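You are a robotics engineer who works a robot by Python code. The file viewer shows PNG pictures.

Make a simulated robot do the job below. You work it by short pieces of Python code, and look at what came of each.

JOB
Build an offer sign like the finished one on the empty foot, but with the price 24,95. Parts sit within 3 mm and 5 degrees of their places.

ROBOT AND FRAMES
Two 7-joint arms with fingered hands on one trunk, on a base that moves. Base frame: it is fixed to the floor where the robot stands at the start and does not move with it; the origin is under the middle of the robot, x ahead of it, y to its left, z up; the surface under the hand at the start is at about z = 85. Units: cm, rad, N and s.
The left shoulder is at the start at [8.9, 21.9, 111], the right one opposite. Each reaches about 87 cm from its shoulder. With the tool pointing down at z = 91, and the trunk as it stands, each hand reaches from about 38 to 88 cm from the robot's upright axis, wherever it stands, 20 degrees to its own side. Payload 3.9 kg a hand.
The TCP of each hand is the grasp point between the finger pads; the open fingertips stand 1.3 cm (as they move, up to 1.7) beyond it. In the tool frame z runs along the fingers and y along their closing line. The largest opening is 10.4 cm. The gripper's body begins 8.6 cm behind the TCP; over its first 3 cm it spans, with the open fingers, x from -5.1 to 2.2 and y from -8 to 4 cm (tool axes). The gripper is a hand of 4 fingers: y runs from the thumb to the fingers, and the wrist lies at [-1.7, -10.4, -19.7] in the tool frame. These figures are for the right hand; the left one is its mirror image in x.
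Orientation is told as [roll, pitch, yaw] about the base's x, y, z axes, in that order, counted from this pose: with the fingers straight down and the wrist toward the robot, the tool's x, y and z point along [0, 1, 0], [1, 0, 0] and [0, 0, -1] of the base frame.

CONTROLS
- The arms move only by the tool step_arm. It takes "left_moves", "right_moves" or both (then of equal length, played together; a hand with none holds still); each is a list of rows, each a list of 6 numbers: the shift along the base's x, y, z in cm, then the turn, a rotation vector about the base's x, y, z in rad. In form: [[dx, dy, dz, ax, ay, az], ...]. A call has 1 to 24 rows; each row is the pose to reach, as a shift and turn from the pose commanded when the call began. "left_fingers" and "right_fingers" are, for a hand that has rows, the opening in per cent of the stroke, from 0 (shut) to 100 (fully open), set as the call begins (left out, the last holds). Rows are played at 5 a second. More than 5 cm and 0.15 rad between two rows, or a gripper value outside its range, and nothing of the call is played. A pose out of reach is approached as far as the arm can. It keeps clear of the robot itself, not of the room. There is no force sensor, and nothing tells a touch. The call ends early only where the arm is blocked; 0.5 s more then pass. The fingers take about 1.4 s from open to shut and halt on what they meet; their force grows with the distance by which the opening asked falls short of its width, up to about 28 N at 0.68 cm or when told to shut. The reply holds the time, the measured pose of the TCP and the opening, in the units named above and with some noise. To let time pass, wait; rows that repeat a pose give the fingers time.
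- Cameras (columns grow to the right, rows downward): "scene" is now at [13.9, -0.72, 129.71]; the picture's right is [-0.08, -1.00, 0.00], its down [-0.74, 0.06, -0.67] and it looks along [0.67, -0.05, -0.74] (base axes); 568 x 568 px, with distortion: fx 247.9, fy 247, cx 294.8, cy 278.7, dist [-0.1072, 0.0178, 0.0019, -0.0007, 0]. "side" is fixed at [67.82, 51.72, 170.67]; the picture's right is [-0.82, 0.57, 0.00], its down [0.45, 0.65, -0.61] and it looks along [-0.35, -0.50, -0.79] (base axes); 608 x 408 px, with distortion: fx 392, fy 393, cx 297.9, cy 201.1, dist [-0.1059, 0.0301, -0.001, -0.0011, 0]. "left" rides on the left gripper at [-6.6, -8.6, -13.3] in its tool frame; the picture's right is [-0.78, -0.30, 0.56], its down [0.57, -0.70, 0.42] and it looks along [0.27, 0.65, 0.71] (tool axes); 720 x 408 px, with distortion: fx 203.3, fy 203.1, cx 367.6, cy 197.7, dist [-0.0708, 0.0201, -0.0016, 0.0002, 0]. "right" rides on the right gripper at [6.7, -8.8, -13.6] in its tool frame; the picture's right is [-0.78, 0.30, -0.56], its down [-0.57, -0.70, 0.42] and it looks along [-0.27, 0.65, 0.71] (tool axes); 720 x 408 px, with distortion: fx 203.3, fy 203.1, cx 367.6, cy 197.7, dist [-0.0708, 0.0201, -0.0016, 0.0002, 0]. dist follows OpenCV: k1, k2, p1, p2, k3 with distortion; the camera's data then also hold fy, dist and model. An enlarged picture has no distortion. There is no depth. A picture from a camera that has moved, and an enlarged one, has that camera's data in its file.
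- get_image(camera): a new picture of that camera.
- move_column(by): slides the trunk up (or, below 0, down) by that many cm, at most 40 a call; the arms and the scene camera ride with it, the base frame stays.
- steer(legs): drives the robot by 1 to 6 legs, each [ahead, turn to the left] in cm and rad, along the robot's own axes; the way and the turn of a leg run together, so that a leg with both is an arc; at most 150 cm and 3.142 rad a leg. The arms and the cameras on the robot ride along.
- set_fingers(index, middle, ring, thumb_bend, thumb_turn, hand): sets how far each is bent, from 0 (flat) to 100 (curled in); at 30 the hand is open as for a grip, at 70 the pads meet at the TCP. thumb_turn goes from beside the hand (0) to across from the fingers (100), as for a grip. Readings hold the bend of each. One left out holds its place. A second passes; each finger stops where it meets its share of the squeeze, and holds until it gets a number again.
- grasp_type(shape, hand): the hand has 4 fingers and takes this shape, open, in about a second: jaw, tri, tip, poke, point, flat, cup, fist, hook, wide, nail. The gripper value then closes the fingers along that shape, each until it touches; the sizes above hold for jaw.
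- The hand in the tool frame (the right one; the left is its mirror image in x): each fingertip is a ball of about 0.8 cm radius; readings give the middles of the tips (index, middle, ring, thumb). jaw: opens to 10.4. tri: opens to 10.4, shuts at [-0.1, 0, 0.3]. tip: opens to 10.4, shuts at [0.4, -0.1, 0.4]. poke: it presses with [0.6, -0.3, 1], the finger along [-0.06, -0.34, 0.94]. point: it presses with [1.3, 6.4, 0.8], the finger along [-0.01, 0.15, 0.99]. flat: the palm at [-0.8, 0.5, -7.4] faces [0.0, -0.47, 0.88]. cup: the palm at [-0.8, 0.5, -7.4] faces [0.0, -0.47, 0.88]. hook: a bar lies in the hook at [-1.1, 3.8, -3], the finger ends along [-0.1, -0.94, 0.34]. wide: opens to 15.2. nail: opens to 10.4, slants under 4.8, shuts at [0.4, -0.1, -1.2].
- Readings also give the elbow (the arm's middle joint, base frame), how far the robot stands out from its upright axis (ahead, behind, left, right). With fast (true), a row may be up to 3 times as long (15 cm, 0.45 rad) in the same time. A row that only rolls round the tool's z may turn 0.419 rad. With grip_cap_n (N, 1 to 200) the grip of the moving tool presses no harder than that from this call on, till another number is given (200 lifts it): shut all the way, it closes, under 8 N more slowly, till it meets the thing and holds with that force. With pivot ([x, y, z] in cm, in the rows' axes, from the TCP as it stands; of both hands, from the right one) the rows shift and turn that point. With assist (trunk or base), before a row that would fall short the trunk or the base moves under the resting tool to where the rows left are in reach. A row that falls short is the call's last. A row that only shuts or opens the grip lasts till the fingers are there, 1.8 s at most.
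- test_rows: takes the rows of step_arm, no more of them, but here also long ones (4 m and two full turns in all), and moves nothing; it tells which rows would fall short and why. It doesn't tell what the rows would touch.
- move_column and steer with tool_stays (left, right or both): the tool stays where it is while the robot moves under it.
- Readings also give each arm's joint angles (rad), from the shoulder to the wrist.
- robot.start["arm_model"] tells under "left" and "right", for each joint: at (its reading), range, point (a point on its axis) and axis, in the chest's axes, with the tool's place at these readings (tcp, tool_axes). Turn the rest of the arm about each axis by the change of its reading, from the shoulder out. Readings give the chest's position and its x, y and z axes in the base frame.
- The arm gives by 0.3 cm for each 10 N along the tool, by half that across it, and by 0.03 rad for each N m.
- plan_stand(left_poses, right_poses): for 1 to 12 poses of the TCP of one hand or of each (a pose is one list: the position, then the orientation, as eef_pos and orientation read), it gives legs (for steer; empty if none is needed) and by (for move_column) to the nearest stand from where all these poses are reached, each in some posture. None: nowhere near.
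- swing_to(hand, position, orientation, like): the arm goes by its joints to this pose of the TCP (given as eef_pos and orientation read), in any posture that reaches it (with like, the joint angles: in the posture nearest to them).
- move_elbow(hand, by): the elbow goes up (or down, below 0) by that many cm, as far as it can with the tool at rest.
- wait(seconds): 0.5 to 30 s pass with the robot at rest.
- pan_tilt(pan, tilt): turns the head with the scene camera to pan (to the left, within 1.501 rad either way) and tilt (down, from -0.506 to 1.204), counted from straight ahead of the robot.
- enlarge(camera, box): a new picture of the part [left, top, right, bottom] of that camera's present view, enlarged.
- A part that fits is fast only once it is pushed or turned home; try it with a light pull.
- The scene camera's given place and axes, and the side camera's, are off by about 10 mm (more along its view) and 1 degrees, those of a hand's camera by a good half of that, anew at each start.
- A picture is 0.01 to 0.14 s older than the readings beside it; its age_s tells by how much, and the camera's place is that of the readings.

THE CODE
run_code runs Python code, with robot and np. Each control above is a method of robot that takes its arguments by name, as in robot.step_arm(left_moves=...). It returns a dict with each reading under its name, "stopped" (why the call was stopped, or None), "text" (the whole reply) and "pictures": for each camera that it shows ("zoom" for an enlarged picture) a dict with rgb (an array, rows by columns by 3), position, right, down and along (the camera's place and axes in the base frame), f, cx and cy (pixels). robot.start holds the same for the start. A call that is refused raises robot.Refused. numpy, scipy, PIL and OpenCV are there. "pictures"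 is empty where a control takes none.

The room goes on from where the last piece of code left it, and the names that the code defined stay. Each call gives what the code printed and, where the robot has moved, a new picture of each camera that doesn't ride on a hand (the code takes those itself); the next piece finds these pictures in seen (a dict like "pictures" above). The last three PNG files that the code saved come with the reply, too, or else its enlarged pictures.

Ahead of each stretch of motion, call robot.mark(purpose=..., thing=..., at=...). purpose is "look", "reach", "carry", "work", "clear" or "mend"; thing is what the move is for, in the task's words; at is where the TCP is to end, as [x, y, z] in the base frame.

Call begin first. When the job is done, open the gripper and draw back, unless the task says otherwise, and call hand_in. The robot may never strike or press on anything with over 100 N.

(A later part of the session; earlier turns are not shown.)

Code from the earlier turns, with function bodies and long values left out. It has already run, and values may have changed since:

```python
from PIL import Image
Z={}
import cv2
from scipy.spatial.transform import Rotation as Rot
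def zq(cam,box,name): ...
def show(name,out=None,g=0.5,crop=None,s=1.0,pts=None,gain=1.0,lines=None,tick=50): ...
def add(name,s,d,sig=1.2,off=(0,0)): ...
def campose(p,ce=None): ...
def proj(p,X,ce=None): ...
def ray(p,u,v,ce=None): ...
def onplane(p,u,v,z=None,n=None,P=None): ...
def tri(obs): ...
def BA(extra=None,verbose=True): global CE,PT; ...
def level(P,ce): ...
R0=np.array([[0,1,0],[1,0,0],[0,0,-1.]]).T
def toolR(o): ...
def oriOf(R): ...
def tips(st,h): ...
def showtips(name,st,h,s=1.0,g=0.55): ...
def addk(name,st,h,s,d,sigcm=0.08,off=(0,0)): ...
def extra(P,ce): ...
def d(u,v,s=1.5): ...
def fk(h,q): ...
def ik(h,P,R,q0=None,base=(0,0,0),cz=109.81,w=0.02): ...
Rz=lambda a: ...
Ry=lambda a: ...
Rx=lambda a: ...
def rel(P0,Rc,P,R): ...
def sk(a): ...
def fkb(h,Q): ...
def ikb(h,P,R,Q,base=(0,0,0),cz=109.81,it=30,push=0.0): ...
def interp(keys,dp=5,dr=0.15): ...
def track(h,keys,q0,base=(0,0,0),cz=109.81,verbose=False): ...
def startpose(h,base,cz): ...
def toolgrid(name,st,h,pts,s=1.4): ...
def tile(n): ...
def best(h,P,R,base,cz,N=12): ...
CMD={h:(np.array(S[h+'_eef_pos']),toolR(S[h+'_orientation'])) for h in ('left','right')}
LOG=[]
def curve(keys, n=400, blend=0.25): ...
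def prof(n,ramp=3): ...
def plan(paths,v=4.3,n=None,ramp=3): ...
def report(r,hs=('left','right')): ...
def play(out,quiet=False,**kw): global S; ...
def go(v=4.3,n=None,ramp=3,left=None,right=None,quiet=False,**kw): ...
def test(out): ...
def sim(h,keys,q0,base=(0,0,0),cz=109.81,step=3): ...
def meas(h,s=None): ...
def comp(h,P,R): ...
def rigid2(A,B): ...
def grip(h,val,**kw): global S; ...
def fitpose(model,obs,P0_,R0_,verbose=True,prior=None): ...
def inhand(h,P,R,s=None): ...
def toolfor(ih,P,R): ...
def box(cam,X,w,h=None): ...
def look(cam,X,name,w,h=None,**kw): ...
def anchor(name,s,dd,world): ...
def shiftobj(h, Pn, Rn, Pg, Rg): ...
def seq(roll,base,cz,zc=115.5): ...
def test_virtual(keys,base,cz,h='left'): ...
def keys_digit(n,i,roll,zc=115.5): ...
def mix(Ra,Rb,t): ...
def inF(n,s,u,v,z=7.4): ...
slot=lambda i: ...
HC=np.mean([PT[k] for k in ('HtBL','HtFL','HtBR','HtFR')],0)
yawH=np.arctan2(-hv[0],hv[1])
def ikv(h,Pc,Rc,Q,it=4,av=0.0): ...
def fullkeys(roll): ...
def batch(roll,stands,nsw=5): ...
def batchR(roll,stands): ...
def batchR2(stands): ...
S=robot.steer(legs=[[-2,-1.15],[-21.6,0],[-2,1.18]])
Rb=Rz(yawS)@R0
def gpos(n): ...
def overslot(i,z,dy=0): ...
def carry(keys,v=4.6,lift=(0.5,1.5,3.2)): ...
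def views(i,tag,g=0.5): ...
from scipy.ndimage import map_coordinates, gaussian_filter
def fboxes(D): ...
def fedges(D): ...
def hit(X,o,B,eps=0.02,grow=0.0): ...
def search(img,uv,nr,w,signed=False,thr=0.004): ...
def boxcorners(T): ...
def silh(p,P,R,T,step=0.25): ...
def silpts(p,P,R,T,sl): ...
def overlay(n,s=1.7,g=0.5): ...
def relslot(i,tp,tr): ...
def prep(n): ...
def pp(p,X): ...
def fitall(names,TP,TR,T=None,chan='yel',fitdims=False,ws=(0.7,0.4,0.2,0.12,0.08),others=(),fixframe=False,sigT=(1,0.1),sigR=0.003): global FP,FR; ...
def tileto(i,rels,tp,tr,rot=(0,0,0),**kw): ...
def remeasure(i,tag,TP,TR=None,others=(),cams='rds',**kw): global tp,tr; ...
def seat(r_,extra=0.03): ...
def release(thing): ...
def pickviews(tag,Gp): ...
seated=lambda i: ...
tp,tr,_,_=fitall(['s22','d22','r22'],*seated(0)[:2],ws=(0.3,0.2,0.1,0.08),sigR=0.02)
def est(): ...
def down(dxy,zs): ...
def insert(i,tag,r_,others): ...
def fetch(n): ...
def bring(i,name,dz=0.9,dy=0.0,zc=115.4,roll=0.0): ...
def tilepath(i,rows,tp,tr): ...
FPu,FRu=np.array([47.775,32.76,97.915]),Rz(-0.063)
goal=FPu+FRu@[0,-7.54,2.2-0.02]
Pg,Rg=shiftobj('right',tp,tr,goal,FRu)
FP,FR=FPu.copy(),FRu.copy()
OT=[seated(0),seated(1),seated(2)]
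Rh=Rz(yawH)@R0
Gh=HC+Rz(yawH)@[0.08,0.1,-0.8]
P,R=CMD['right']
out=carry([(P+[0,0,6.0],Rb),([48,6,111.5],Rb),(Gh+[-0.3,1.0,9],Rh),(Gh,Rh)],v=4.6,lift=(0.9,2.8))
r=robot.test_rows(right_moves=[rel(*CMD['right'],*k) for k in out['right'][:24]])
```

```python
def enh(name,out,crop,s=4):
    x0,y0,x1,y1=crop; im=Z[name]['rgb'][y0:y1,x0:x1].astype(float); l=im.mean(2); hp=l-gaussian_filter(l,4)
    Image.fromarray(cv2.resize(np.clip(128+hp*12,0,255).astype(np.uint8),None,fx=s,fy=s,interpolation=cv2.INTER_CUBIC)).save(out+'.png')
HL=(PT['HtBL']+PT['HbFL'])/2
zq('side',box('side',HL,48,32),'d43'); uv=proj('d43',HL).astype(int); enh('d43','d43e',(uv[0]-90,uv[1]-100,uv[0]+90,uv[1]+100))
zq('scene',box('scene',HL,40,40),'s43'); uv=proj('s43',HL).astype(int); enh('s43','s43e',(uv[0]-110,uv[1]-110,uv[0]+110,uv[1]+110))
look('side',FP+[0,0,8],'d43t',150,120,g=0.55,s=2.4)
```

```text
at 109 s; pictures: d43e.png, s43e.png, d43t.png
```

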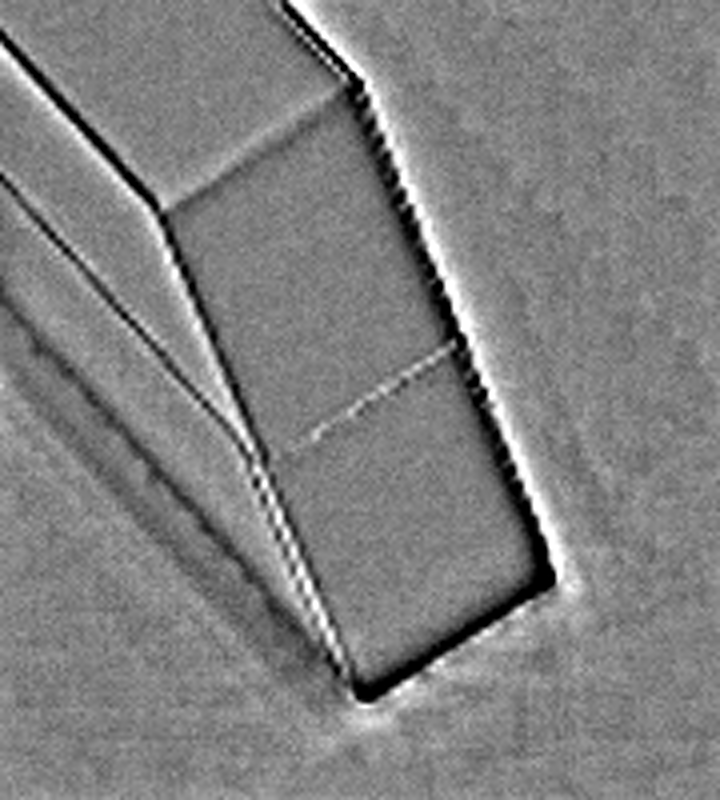

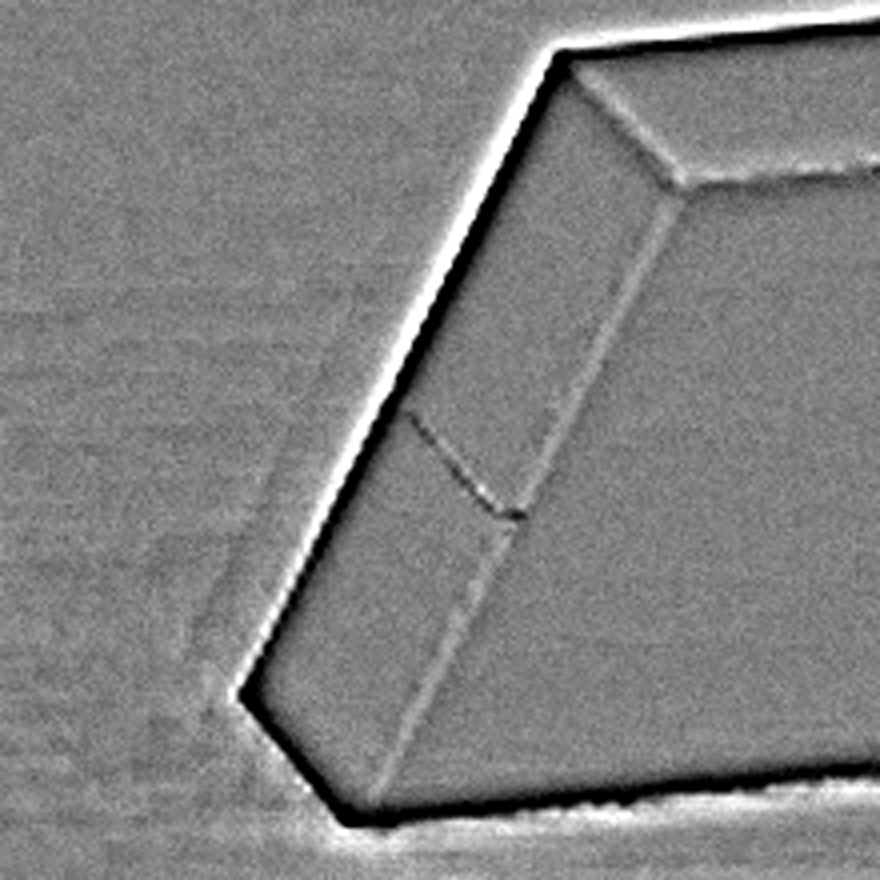

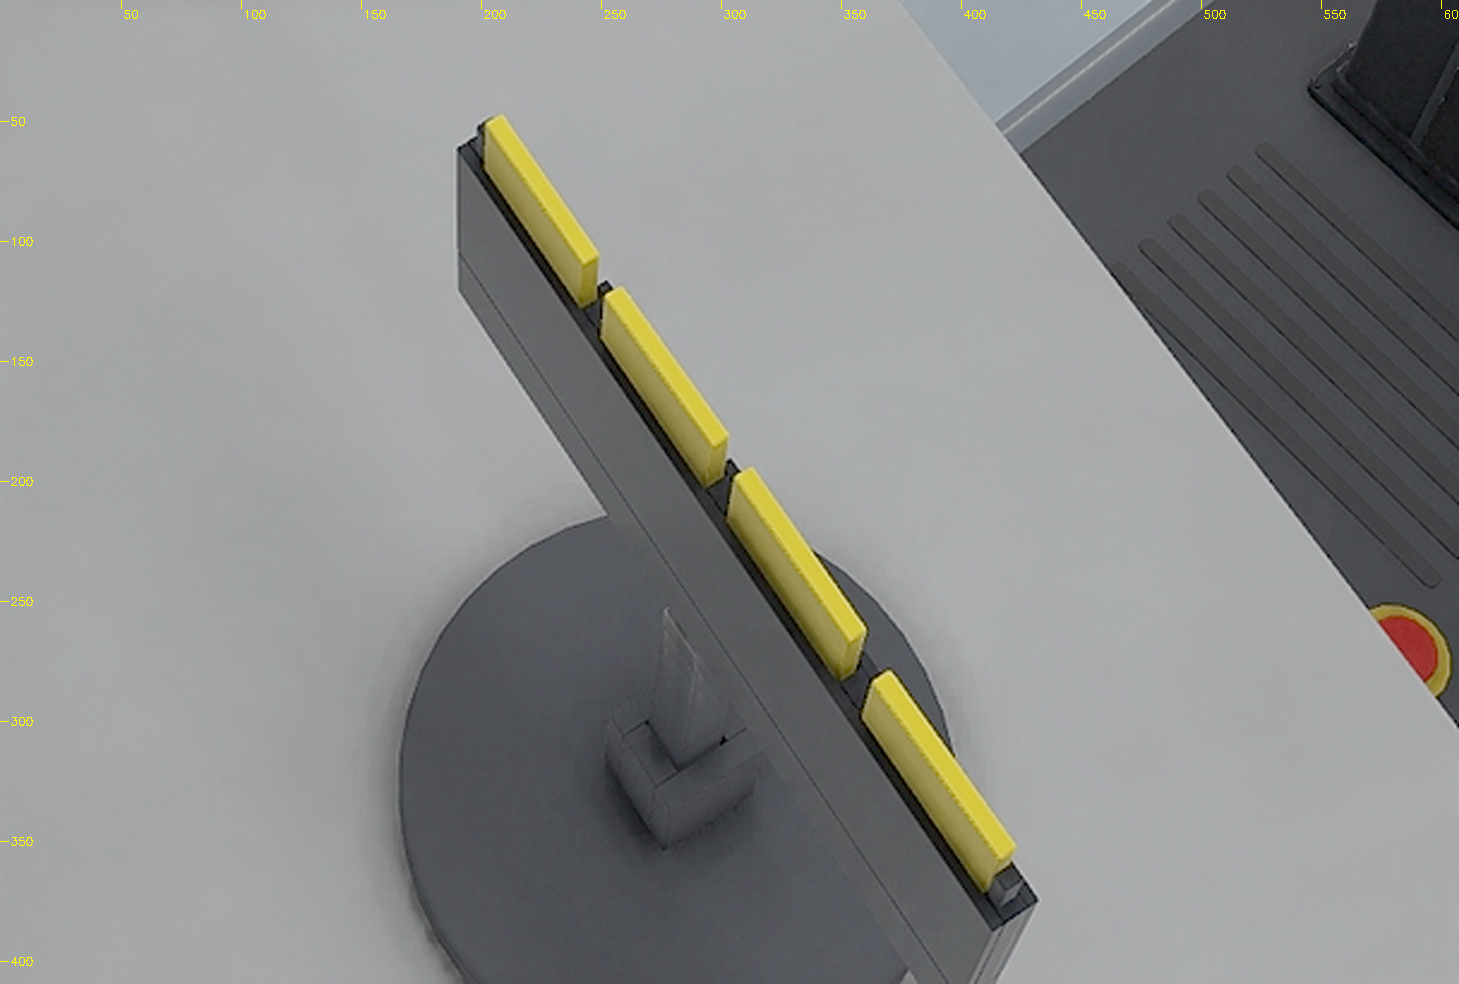

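```python
FP,FR=FPu.copy(),FRu.copy(); TOPS=[]
for i in range(4):
    zq('side',box('side',slot(i)+[0,0,1],100,68),'d44'); zq('scene',box('scene',slot(i)+[0,0,-1.5],74,74),'s44')
    a,b,_,_=fitall(['d44','s44'],*seated(i)[:2],others=[seated(j) for j in range(4) if j!=i],ws=(0.2,0.1,0.08),sigR=0.01)
    c=[np.round((a+b@[0,y,7.195]-FP)@FR,3) for y in (2.1,-2.1)]; TOPS.append(c); print('   tile',i,'top ends',c,Rot.from_matrix(FR.T@b).as_rotvec())
P,R=CMD['right']
play({'right':[(P+[-0.3,-0.03,0],R)]*2},right_fingers=0,grip_cap_n=200)
```

```text
d44 shift [ 0. -0.  0.] frame 91/94 med 0.005 part 28/28 med 0.004
s44 shift [-0.06  0.09 -0.01] frame 88/107 med 0.010 part 47/47 med 0.002
frame [47.782 32.744 97.916] [ 0.    -0.002 -0.062]
   tile 0 top ends [array([-0.042,  9.634,  9.417]), array([0.023, 5.434, 9.417])] [ 0.    -0.006  0.016]
d44 shift [ 0. -0.  0.] frame 74/75 med 0.004 part 35/35 med 0.004
s44 shift [-0.07  0.09 -0.02] frame 111/147 med 0.010 part 47/47 med 0.001
frame [47.783 32.73  97.917] [-0.001 -0.001 -0.062]
   tile 1 top ends [array([-0.067,  4.561,  9.433]), array([-0.055,  0.361,  9.422])] [ 0.003 -0.004  0.003]
d44 shift [ 0. -0. -0.] frame 73/75 med 0.005 part 33/33 med 0.005
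s44 shift [-0.01  0.1  -0.04] frame 133/165 med 0.008 part 47/47 med 0.001
frame [47.782 32.746 97.915] [-0.    -0.001 -0.063]
   tile 2 top ends [array([-0.048, -0.396,  9.429]), array([ 0.02 , -4.596,  9.424])] [ 0.001 -0.005  0.016]
d44 shift [-0. -0.  0.] frame 53/53 med 0.004 part 33/33 med 0.007
s44 shift [ 0.03  0.09 -0.06] frame 120/147 med 0.011 part 43/43 med 0.001
frame [47.779 32.764 97.915] [ 0.     0.001 -0.063]
   tile 3 top ends [array([ 0.008, -5.433,  9.425]), array([ 0.007, -9.633,  9.426])] [-0.    -0.007 -0.   ]
right pos [ 60.48 -27.04  89.02] err [ 0.35 -0.03  0.14] [0.003 0.    0.003] gap 1.52 elbow [15.81, -22.82, 108.2] q [0.911, 1.237, -0.757, 1.066, 1.497, -0.967, -0.119]
   tips [[0.71, 1.59, 0.4], [-1.11, 1.5, 0.41], [-3.07, -0.72, -5.41], [0.01, -1.67, 0.26]]
t 110.0 stopped None chest [-11.91, 21.68, 110.24] [-11.75, 21.7, 0.07]
at 110 s; pictures: scene, side, 410_zoom.png, 412_zoom.png, 414_zoom.png
```

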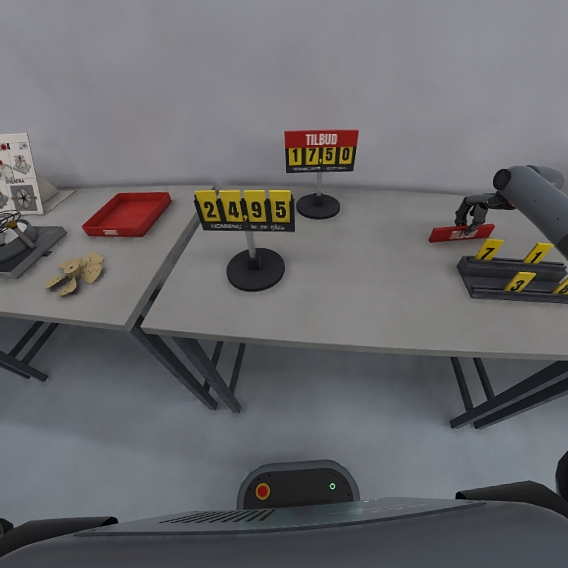

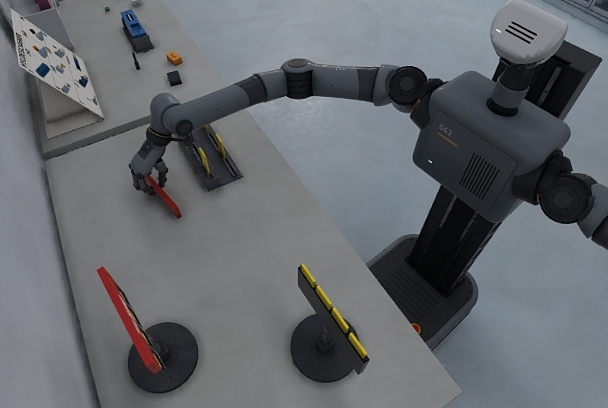

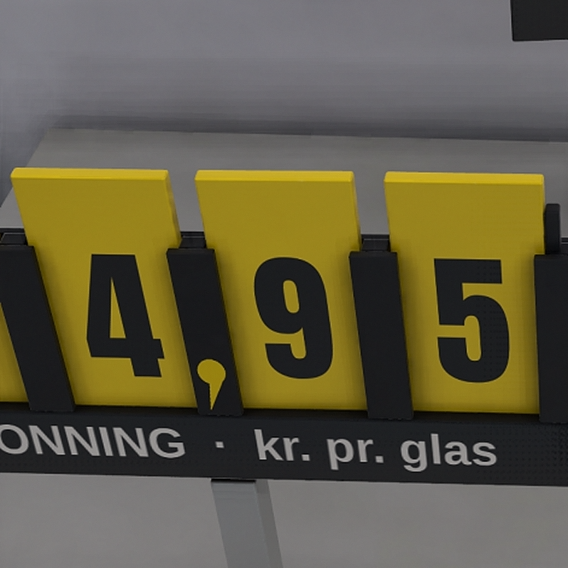

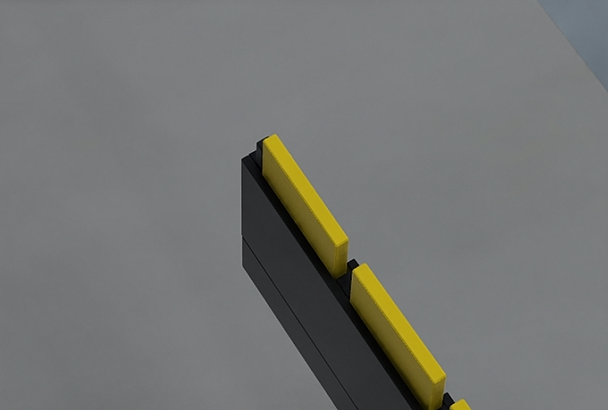

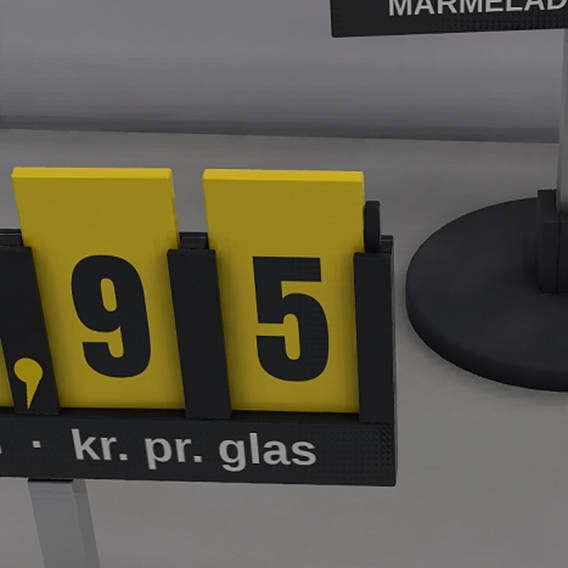

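```python
robot.mark(purpose='reach',thing='header of the sign (TILBUD)',at=[60.4,-27.05,89.0])
grip('right',0,grip_cap_n=200)
print(S['right_finger_gap'],S['right_bend'],S['right_fingertips'])
look('right',HC-[0,0,2],'h1',260,200,g=0.6)
look('side',HC-[0,0,2],'h2',130,100,g=0.6)
look('scene',HC-[0,0,2],'h3',130,100,g=0.6)
```

```text
right pos [ 60.45 -27.04  89.05] err [ 0.32 -0.03  0.17] [0.003 0.    0.003] gap 0.48 elbow [15.81, -22.82, 108.2] q [0.913, 1.237, -0.757, 1.065, 1.499, -0.967, -0.12]
   tips [[0.83, 1.1, 0.36], [-1.17, 1.14, 0.43], [-2.99, -0.66, -5.53], [0.02, -1.23, 0.3]]
t 110.8 stopped None chest [-11.94, 21.68, 110.24] [-11.75, 21.7, 0.07]
0.48 [67.0, 67.0, 97.0, 68.0, 100.0] [[0.83, 1.1, 0.36], [-1.17, 1.14, 0.43], [-2.99, -0.66, -5.53], [0.02, -1.23, 0.3]]
at 111 s; pictures: scene, side, h1.png, h2.png, h3.png
```

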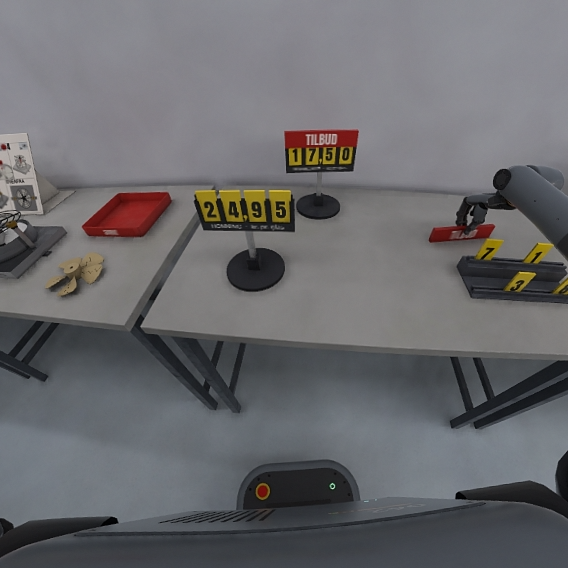

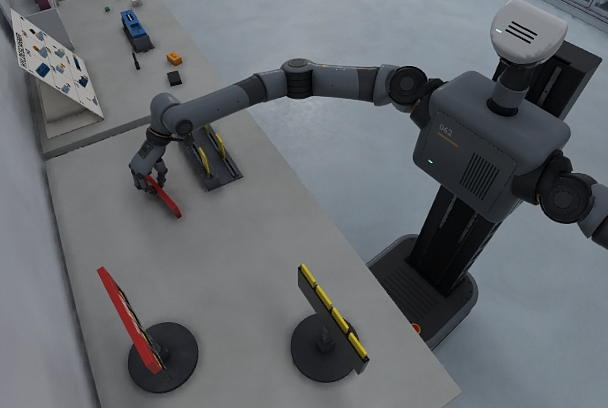

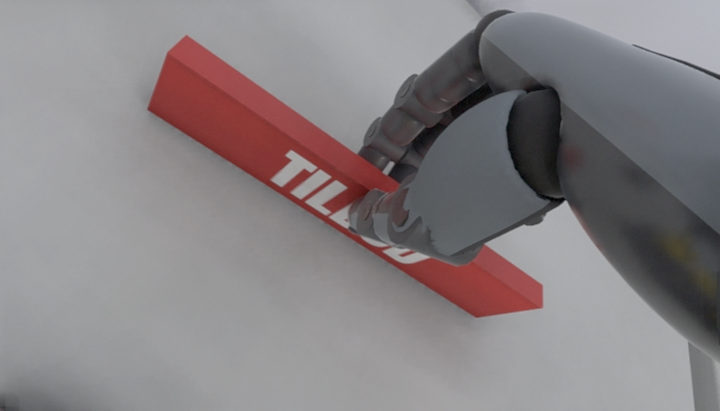

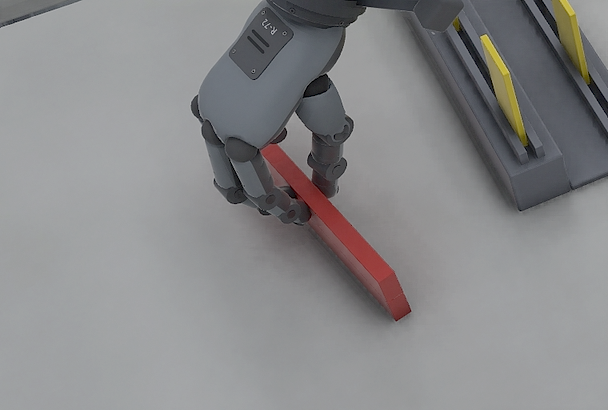

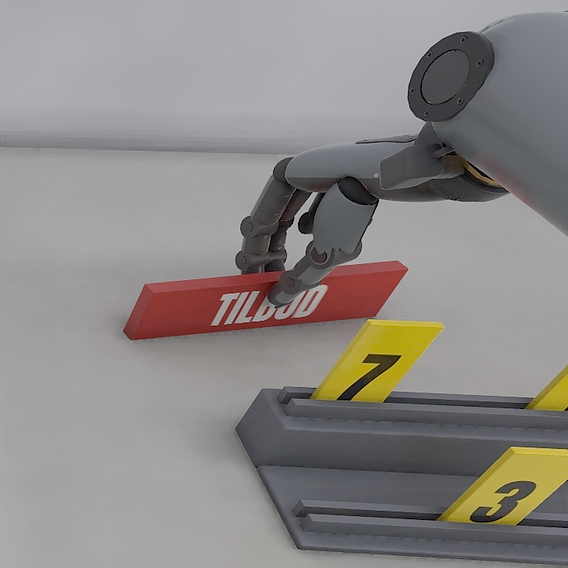

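```python
TH=dict(t=0.585,w=10.34,h=4.45,r=0.02)
HP=HC-[0,0,4.45]; HR=Rz(yawH)
def drawbox(n,P,R,T,s=1.5,g=0.6,out=None):
    p=prep(n); C=boxcorners(T); uv=pp(p,P+C@R.T); L=[]
    for i in range(8):
        for j in range(i+1,8):
            if (np.abs(C[i]-C[j])>1e-6).sum()==1: L.append((uv[i],uv[j]))
    show(n,out=out,g=g,s=s,lines=L)
for n in ('h1','h2','h3'): drawbox(n,HP,HR,TH)
Pm,Rm=meas('right'); print(inhand('right',HP,HR))
```

```text
(array([-0.053, -0.09 ,  3.816]), array([[-0.003,  1.   ,  0.003],
       [ 1.   ,  0.003,  0.   ],
       [-0.   ,  0.003, -1.   ]]))
at 111 s; pictures: h1.png, h2.png, h3.png
```

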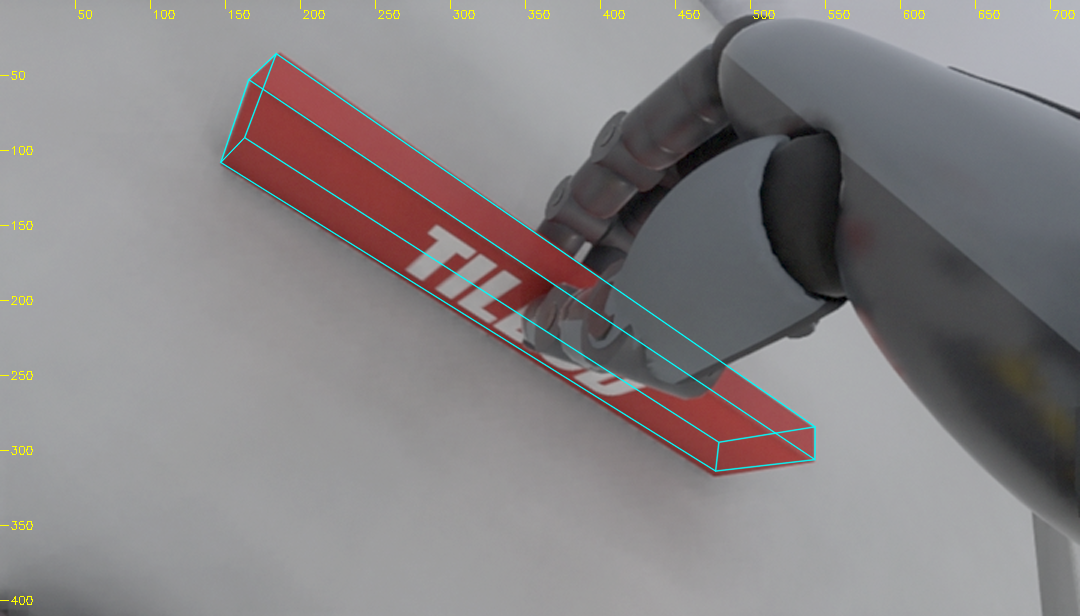

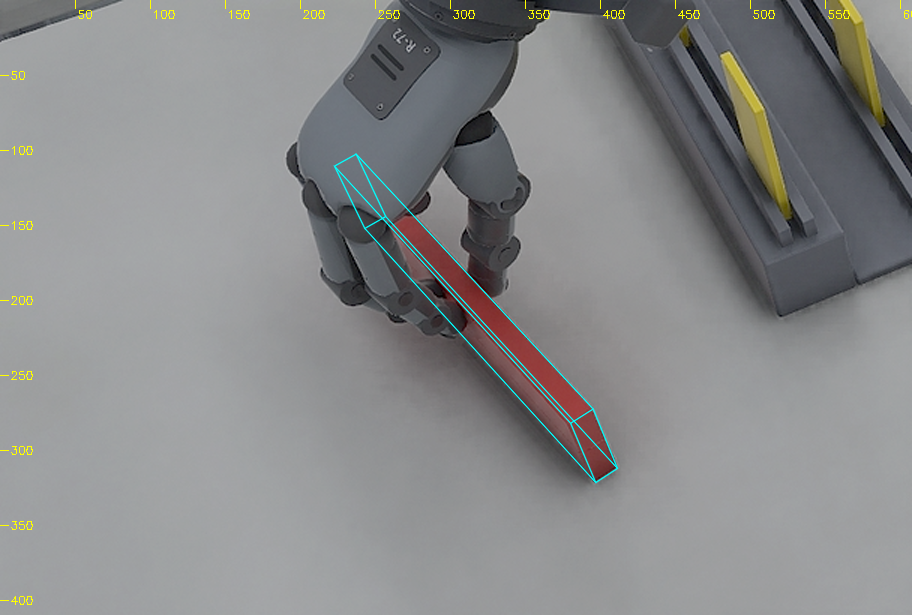

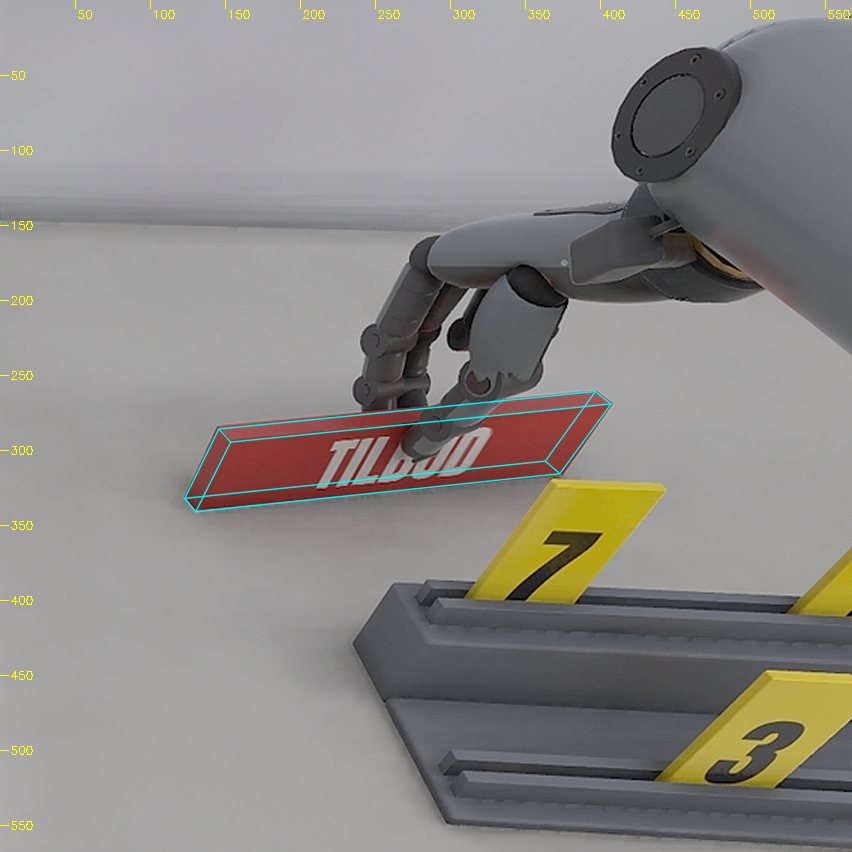

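```python
ihH=inhand('right',HP,HR)
Pg=FP+FRu@np.array([-0.02,0,9.42+1.3]); Pt,Rt=toolfor(ihH,Pg,FRu)
print(Pt,Rt,FRu)
Pc=Pt-np.array([0.2,0,0.1])
keys=[(np.array([59.0,-24.0,100.0]),Rh),(np.array([51.5,3.0,114.0]),mix(Rh,Rt,0.55)),(Pc+[0,-3.5,1.6],Rt),(Pc,Rt)]
out=carry(keys,v=4.5); test(out)
for P,R in out['right']: print(np.round(P,1), round(float(np.arctan2(R[1,1],R[0,1])),3))
print(LOG[-1][:600])
```

```text
[ 47.851  32.801 112.451] [[ 0.06   0.998  0.   ]
 [ 0.998 -0.06   0.003]
 [ 0.003  0.    -1.   ]] [[ 0.998  0.063  0.   ]
 [-0.063  0.998 -0.   ]
 [-0.     0.     1.   ]]
21 rows; every row is in reach
right fingertips at the last pose, as now bent (base frame): [[48.8, 33.5, 111.9], [48.7, 31.6, 111.9], [46.8, 29.8, 117.9], [46.5, 32.8, 112.0]]
[ 60.1 -27.   89.4] 0.139
[ 60.1 -27.   90.4] 0.139
[ 60.1 -27.   92.1] 0.139
[ 59.8 -26.   94.7] 0.139
[ 59.2 -24.4  98.3] 0.137
[ 58.3 -21.3 101.3] 0.128
[ 57.2 -17.6 103.3] 0.113
[ 56.2 -13.8 105.3] 0.097
[ 55.1 -10.  107.3] 0.082
[ 54.   -6.2 109.3] 0.067
[ 53.   -2.3 111.2] 0.051
[ 52.    1.6 112.9] 0.036
[ 51.1   5.9 113.8] 0.02
[ 50.4  10.2 114. ] 0.005
[ 49.8  14.6 114. ] -0.01
[ 49.2  18.9 114. ] -0.024
[ 48.5  23.3 114. ] -0.039
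[ 47.9  27.6 114. ] -0.054
[ 47.7  30.6 113.3] -0.059
[ 47.7  32.3 112.6] -0.06
[ 47.7  32.8 112.4] -0.06
time_s: 110.8
left_eef_pos: [31.22, 76.91, 121.81]
left_orientation: [0.0, 0.0, 0.069]
left_finger_gap: 10.35
left_shape: jaw
left_bend: [30.0, 30.0, 30.0, 30.0, 98.0]
left_fingertips: [[-1.18, 5.86, 0.26], [1.03, 5.99, 0.37], [3.42, 6.06, -0.05], [-0.05, -5.98, 0.11]]
left_joint angles: [0.476, 1.649, 0.375, 1.59, 1.597, -1.759, 0.168]
left_elbow: [-2.5, 72.98, 115.58]
right_eef_pos: [60.45, -27.04, 89.05]
right_orientation: [0.003, 0.0, 0.142]
right_finger_gap: 0.48
right_shape: tri
right_bend: [67.0, 67.0, 97.0, 68.0, 100.0]
right_fingertips: [[0.83, 1.1, 0.36], [-1.17, 1.14, 0.43], [-2.99,
at 111 s; pictures: scene, side
```

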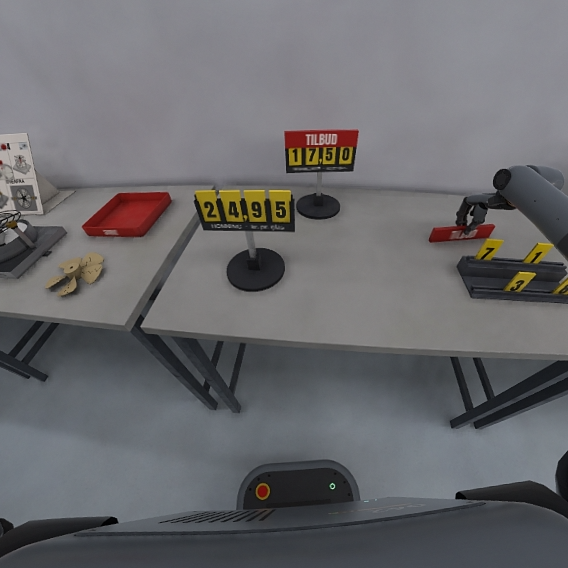

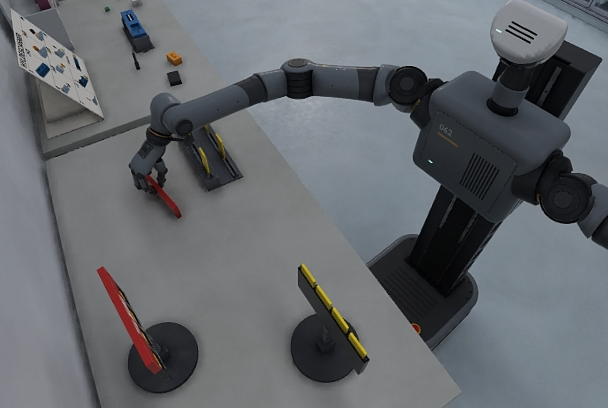

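```python
Pc=Pt-np.array([0.2,0,0.1])+[0,0,0.7]
keys=[(np.array([59.0,-24.0,100.0]),Rh),(np.array([51.5,3.0,115.0]),mix(Rh,Rt,0.55)),(Pc+[0,-3.5,1.5],Rt),(Pc,Rt)]
out=carry(keys,v=4.5)
robot.mark(purpose='carry',thing='header of the sign (TILBUD)',at=[round(float(x),1) for x in Pt-[0,0,3.3]])
play(out)
C=FP+[0,0,9]
look('right',C,'h1',420,300,g=0.6)
look('side',C,'h2',170,130,g=0.6)
look('scene',C,'h3',140,120,g=0.6)
```

```text
right pos [ 47.65  32.51 112.94] err [-0.   -0.29 -0.11] [-0.001 -0.003  0.007] gap 0.36 elbow [26.67, 0.34, 118.97] q [1.716, 0.525, -1.03, 1.543, 1.107, -1.772, 1.382]
   tips [[0.83, 1.1, 0.36], [-1.17, 1.14, 0.43], [-3.01, -0.33, -6.48], [-0.06, -1.14, 0.21]]
t 115.5 stopped None chest [-11.92, 21.7, 110.23] [-11.75, 21.7, 0.07]
at 115 s; pictures: scene, side, h1.png, h2.png, h3.png
```

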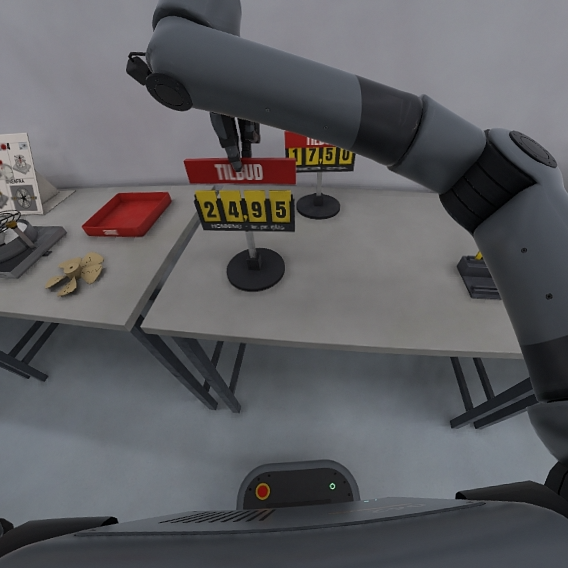

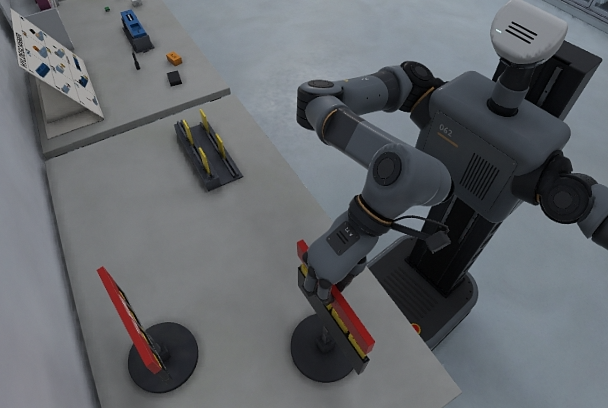

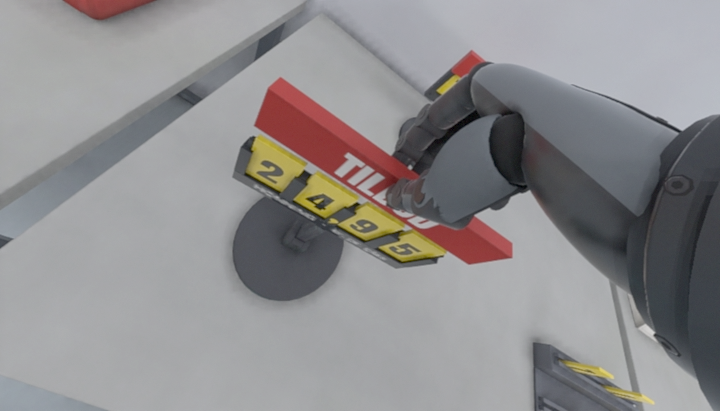

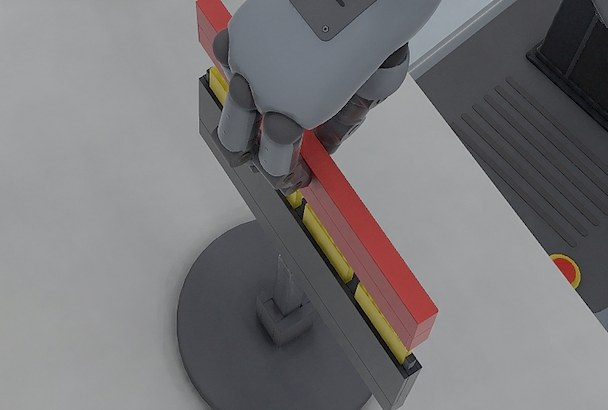

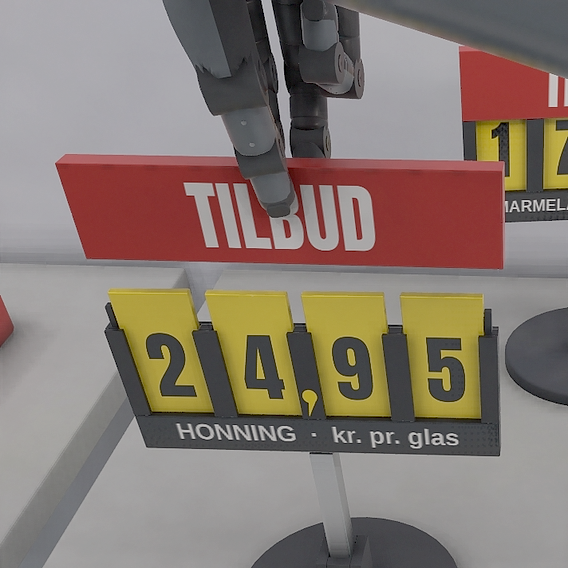

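```python
def hshots(C=None):
    C=FP+[0,0,8] if C is None else C
    zq('right',box('right',C+[0,0,1],250,170),'hr')
    zq('side',box('side',C,150,160),'hs')
    zq('scene',box('scene',C,130,110),'hc')
    zq('scene',box('scene',C+FR@[0,7,0],70,90),'hcl')
    zq('scene',box('scene',C+FR@[0,-7,0],70,90),'hcr')
    zq('side',box('side',C+FR@[0,7,0],100,70),'hsl')
    return ['hr','hs','hc','hcl','hcr','hsl']
names=hshots()
Pm,Rm=meas('right'); TP=Pm+Rm@ihH[0]; TR=Rm@ihH[1]
tp,tr,D,T=fitall(names,TP,TR,T=TH,chan='red',others=[seated(i) for i in range(4)],sigR=0.01,fitdims=1)
def relH(tp,tr):
    q=(tp-FP)@FR; rv=Rot.from_matrix(FR.T@tr).as_rotvec()
    e=[(tp+tr@[0,s*10.0,0]-FP)@FR for s in (1,-1)]
    print('rel pos',np.round(q,3),'rot',np.round(rv,4),'left end',np.round(e[0],3),'right end',np.round(e[1],3))
relH(tp,tr)
for n in ('hr','hs','hc'): overlay(n,1.5)
```

```text
hr shift [-0.13  0.22  0.02] frame 165/229 med 0.023 part 175/175 med 0.004
hs shift [ 0.   -0.01 -0.  ] frame 129/150 med 0.010 part 138/147 med 0.005
hc shift [-0.04  0.1  -0.02] frame 180/248 med 0.012 part 197/197 med 0.002
hcl shift [-0.07  0.09 -0.01] frame 88/128 med 0.011 part 114/114 med 0.003
hcr shift [ 0.02  0.11 -0.05] frame 142/162 med 0.010 part 110/110 med 0.002
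hsl shift [0. 0. 0.] frame 97/100 med 0.006 part 80/80 med 0.004
frame [47.782 32.741 97.913] [-0.    -0.002 -0.063]
{'tb': 0.59, 'sd': 0.3, 'W': 10.34, 'cw': 0.343, 'sw': 0.645, 'H': 7.395, 'hb': 2.2, 'px': 0.222, 'pw': 0.38, 'ph': 1.19} {'t': 0.601, 'w': 10.336, 'h': 4.486, 'r': 0.02}
rel pos [-0.053 -0.391 11.201] rot [ 0.004  0.031 -0.015] left end [ 0.1    9.608 11.24 ] right end [ -0.205 -10.389  11.162]
at 115 s; pictures: hr_ov.png, hs_ov.png, hc_ov.png
```

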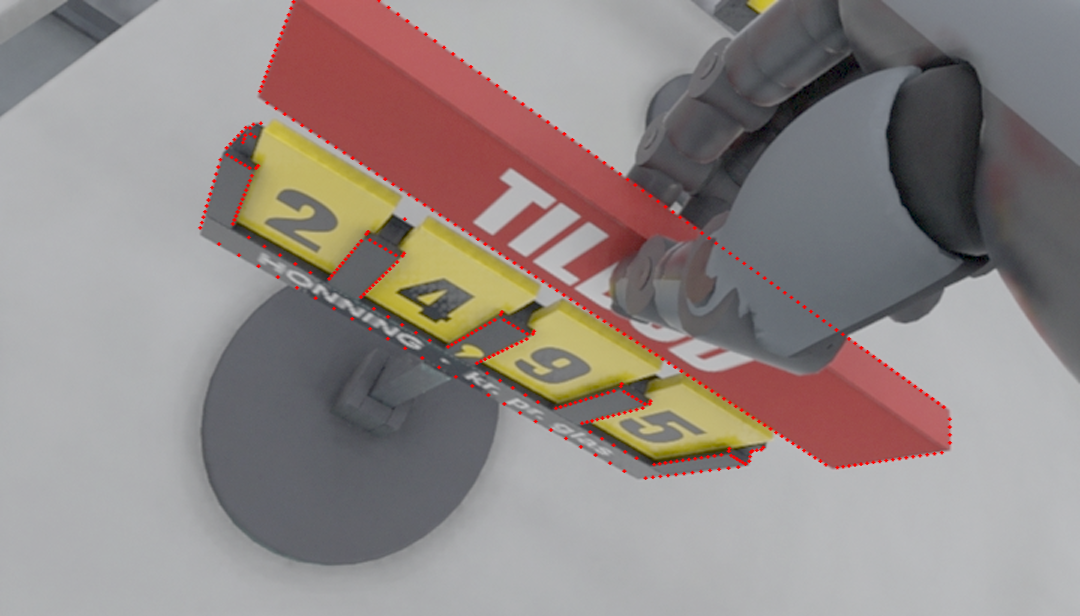

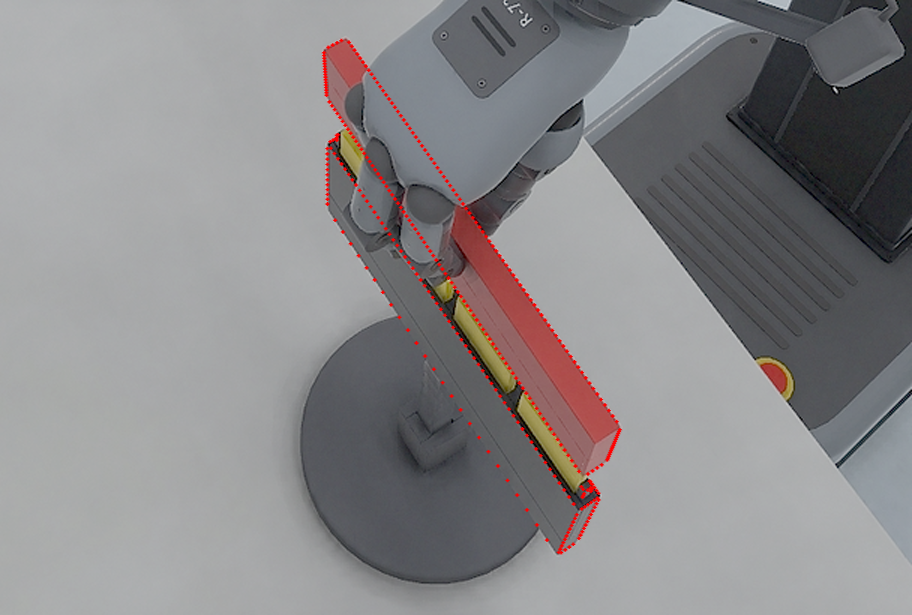

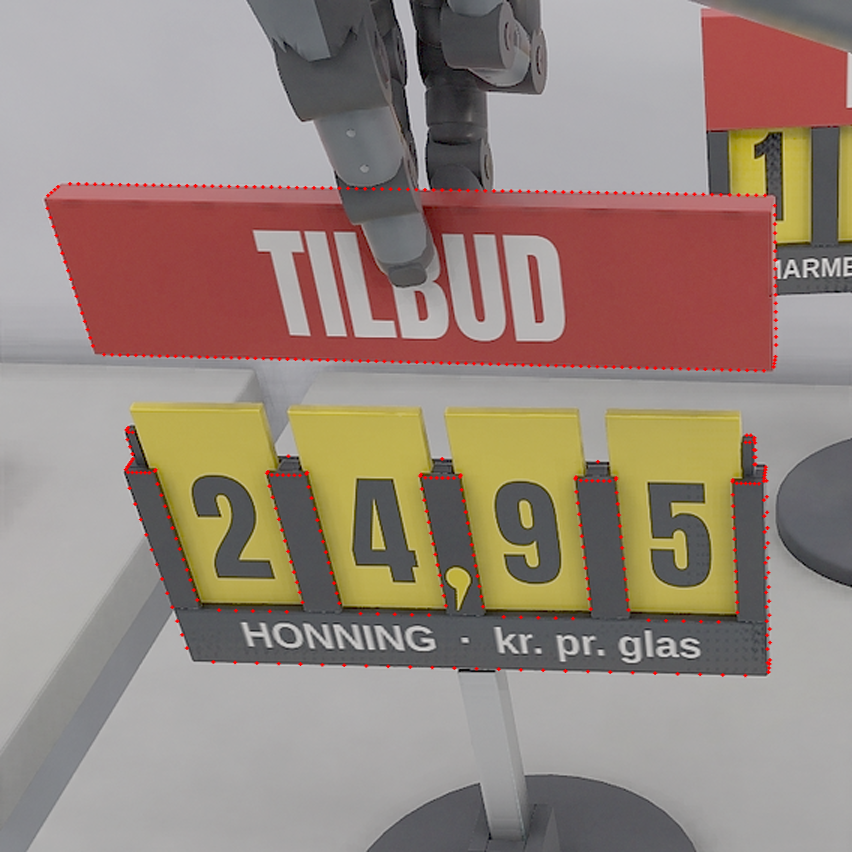

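```python
TH=dict(t=0.6,w=10.338,h=4.49,r=0.02)
Pg=FP+FR@np.array([-0.02,-0.03,9.80])
Pc,Rc=shiftobj('right',tp,tr,Pg,FR)
P0,R0c=CMD['right']
rows=[(P0+(Pc-P0)*np.array([a,a,b]),mix(R0c,Rc,a)) for a,b in ((0.3,0.15),(0.7,0.4),(0.95,0.68),(1,0.88),(1,1))]
play({'right':rows})
def hmeas(tp0,tr0):
    names=hshots()
    tp,tr,D,T=fitall(names,tp0,tr0,T=TH,chan='red',others=[seated(i) for i in range(4)],sigR=0.01,ws=(0.4,0.2,0.12,0.08))
    relH(tp,tr); return tp,tr
tp,tr=hmeas(Pg,FR)
show('hcl',g=0.6,s=1.3); show('hcr',g=0.6,s=1.3); show('hsl',g=0.6,s=1.5)
```

```text
right pos [ 47.65  33.08 111.55] err [ 0.06 -0.1  -0.1 ] [-0.002  0.002  0.001] gap 0.37 elbow [27.05, 0.31, 118.49] q [1.696, 0.518, -1.052, 1.571, 1.07, -1.754, 1.4]
   tips [[0.83, 1.1, 0.36], [-1.06, 1.0, 0.35], [-3.01, -0.33, -6.48], [-0.05, -1.08, 0.35]]
t 117.0 stopped None chest [-11.92, 21.69, 110.23] [-11.75, 21.7, 0.07]
hr shift [-0.12  0.12  0.08] frame 180/219 med 0.017 part 172/172 med 0.006
hs shift [ 0.   -0.01 -0.  ] frame 117/135 med 0.010 part 129/152 med 0.007
hc shift [-0.02  0.12 -0.03] frame 179/245 med 0.014 part 197/197 med 0.005
hcl shift [-0.05  0.1  -0.02] frame 88/124 med 0.012 part 117/117 med 0.003
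hcr shift [ 0.04  0.12 -0.06] frame 139/160 med 0.010 part 109/109 med 0.003
hsl shift [-0.  0.  0.] frame 81/84 med 0.005 part 72/88 med 0.006
frame [47.783 32.734 97.913] [-0.001 -0.001 -0.063]
rel pos [0.015 0.092 9.908] rot [-0.005 -0.    -0.024] left end [ 0.252 10.089  9.859] right end [-0.222 -9.905  9.958]
at 117 s; pictures: scene, side, hcl.png, hcr.png, hsl.png
```

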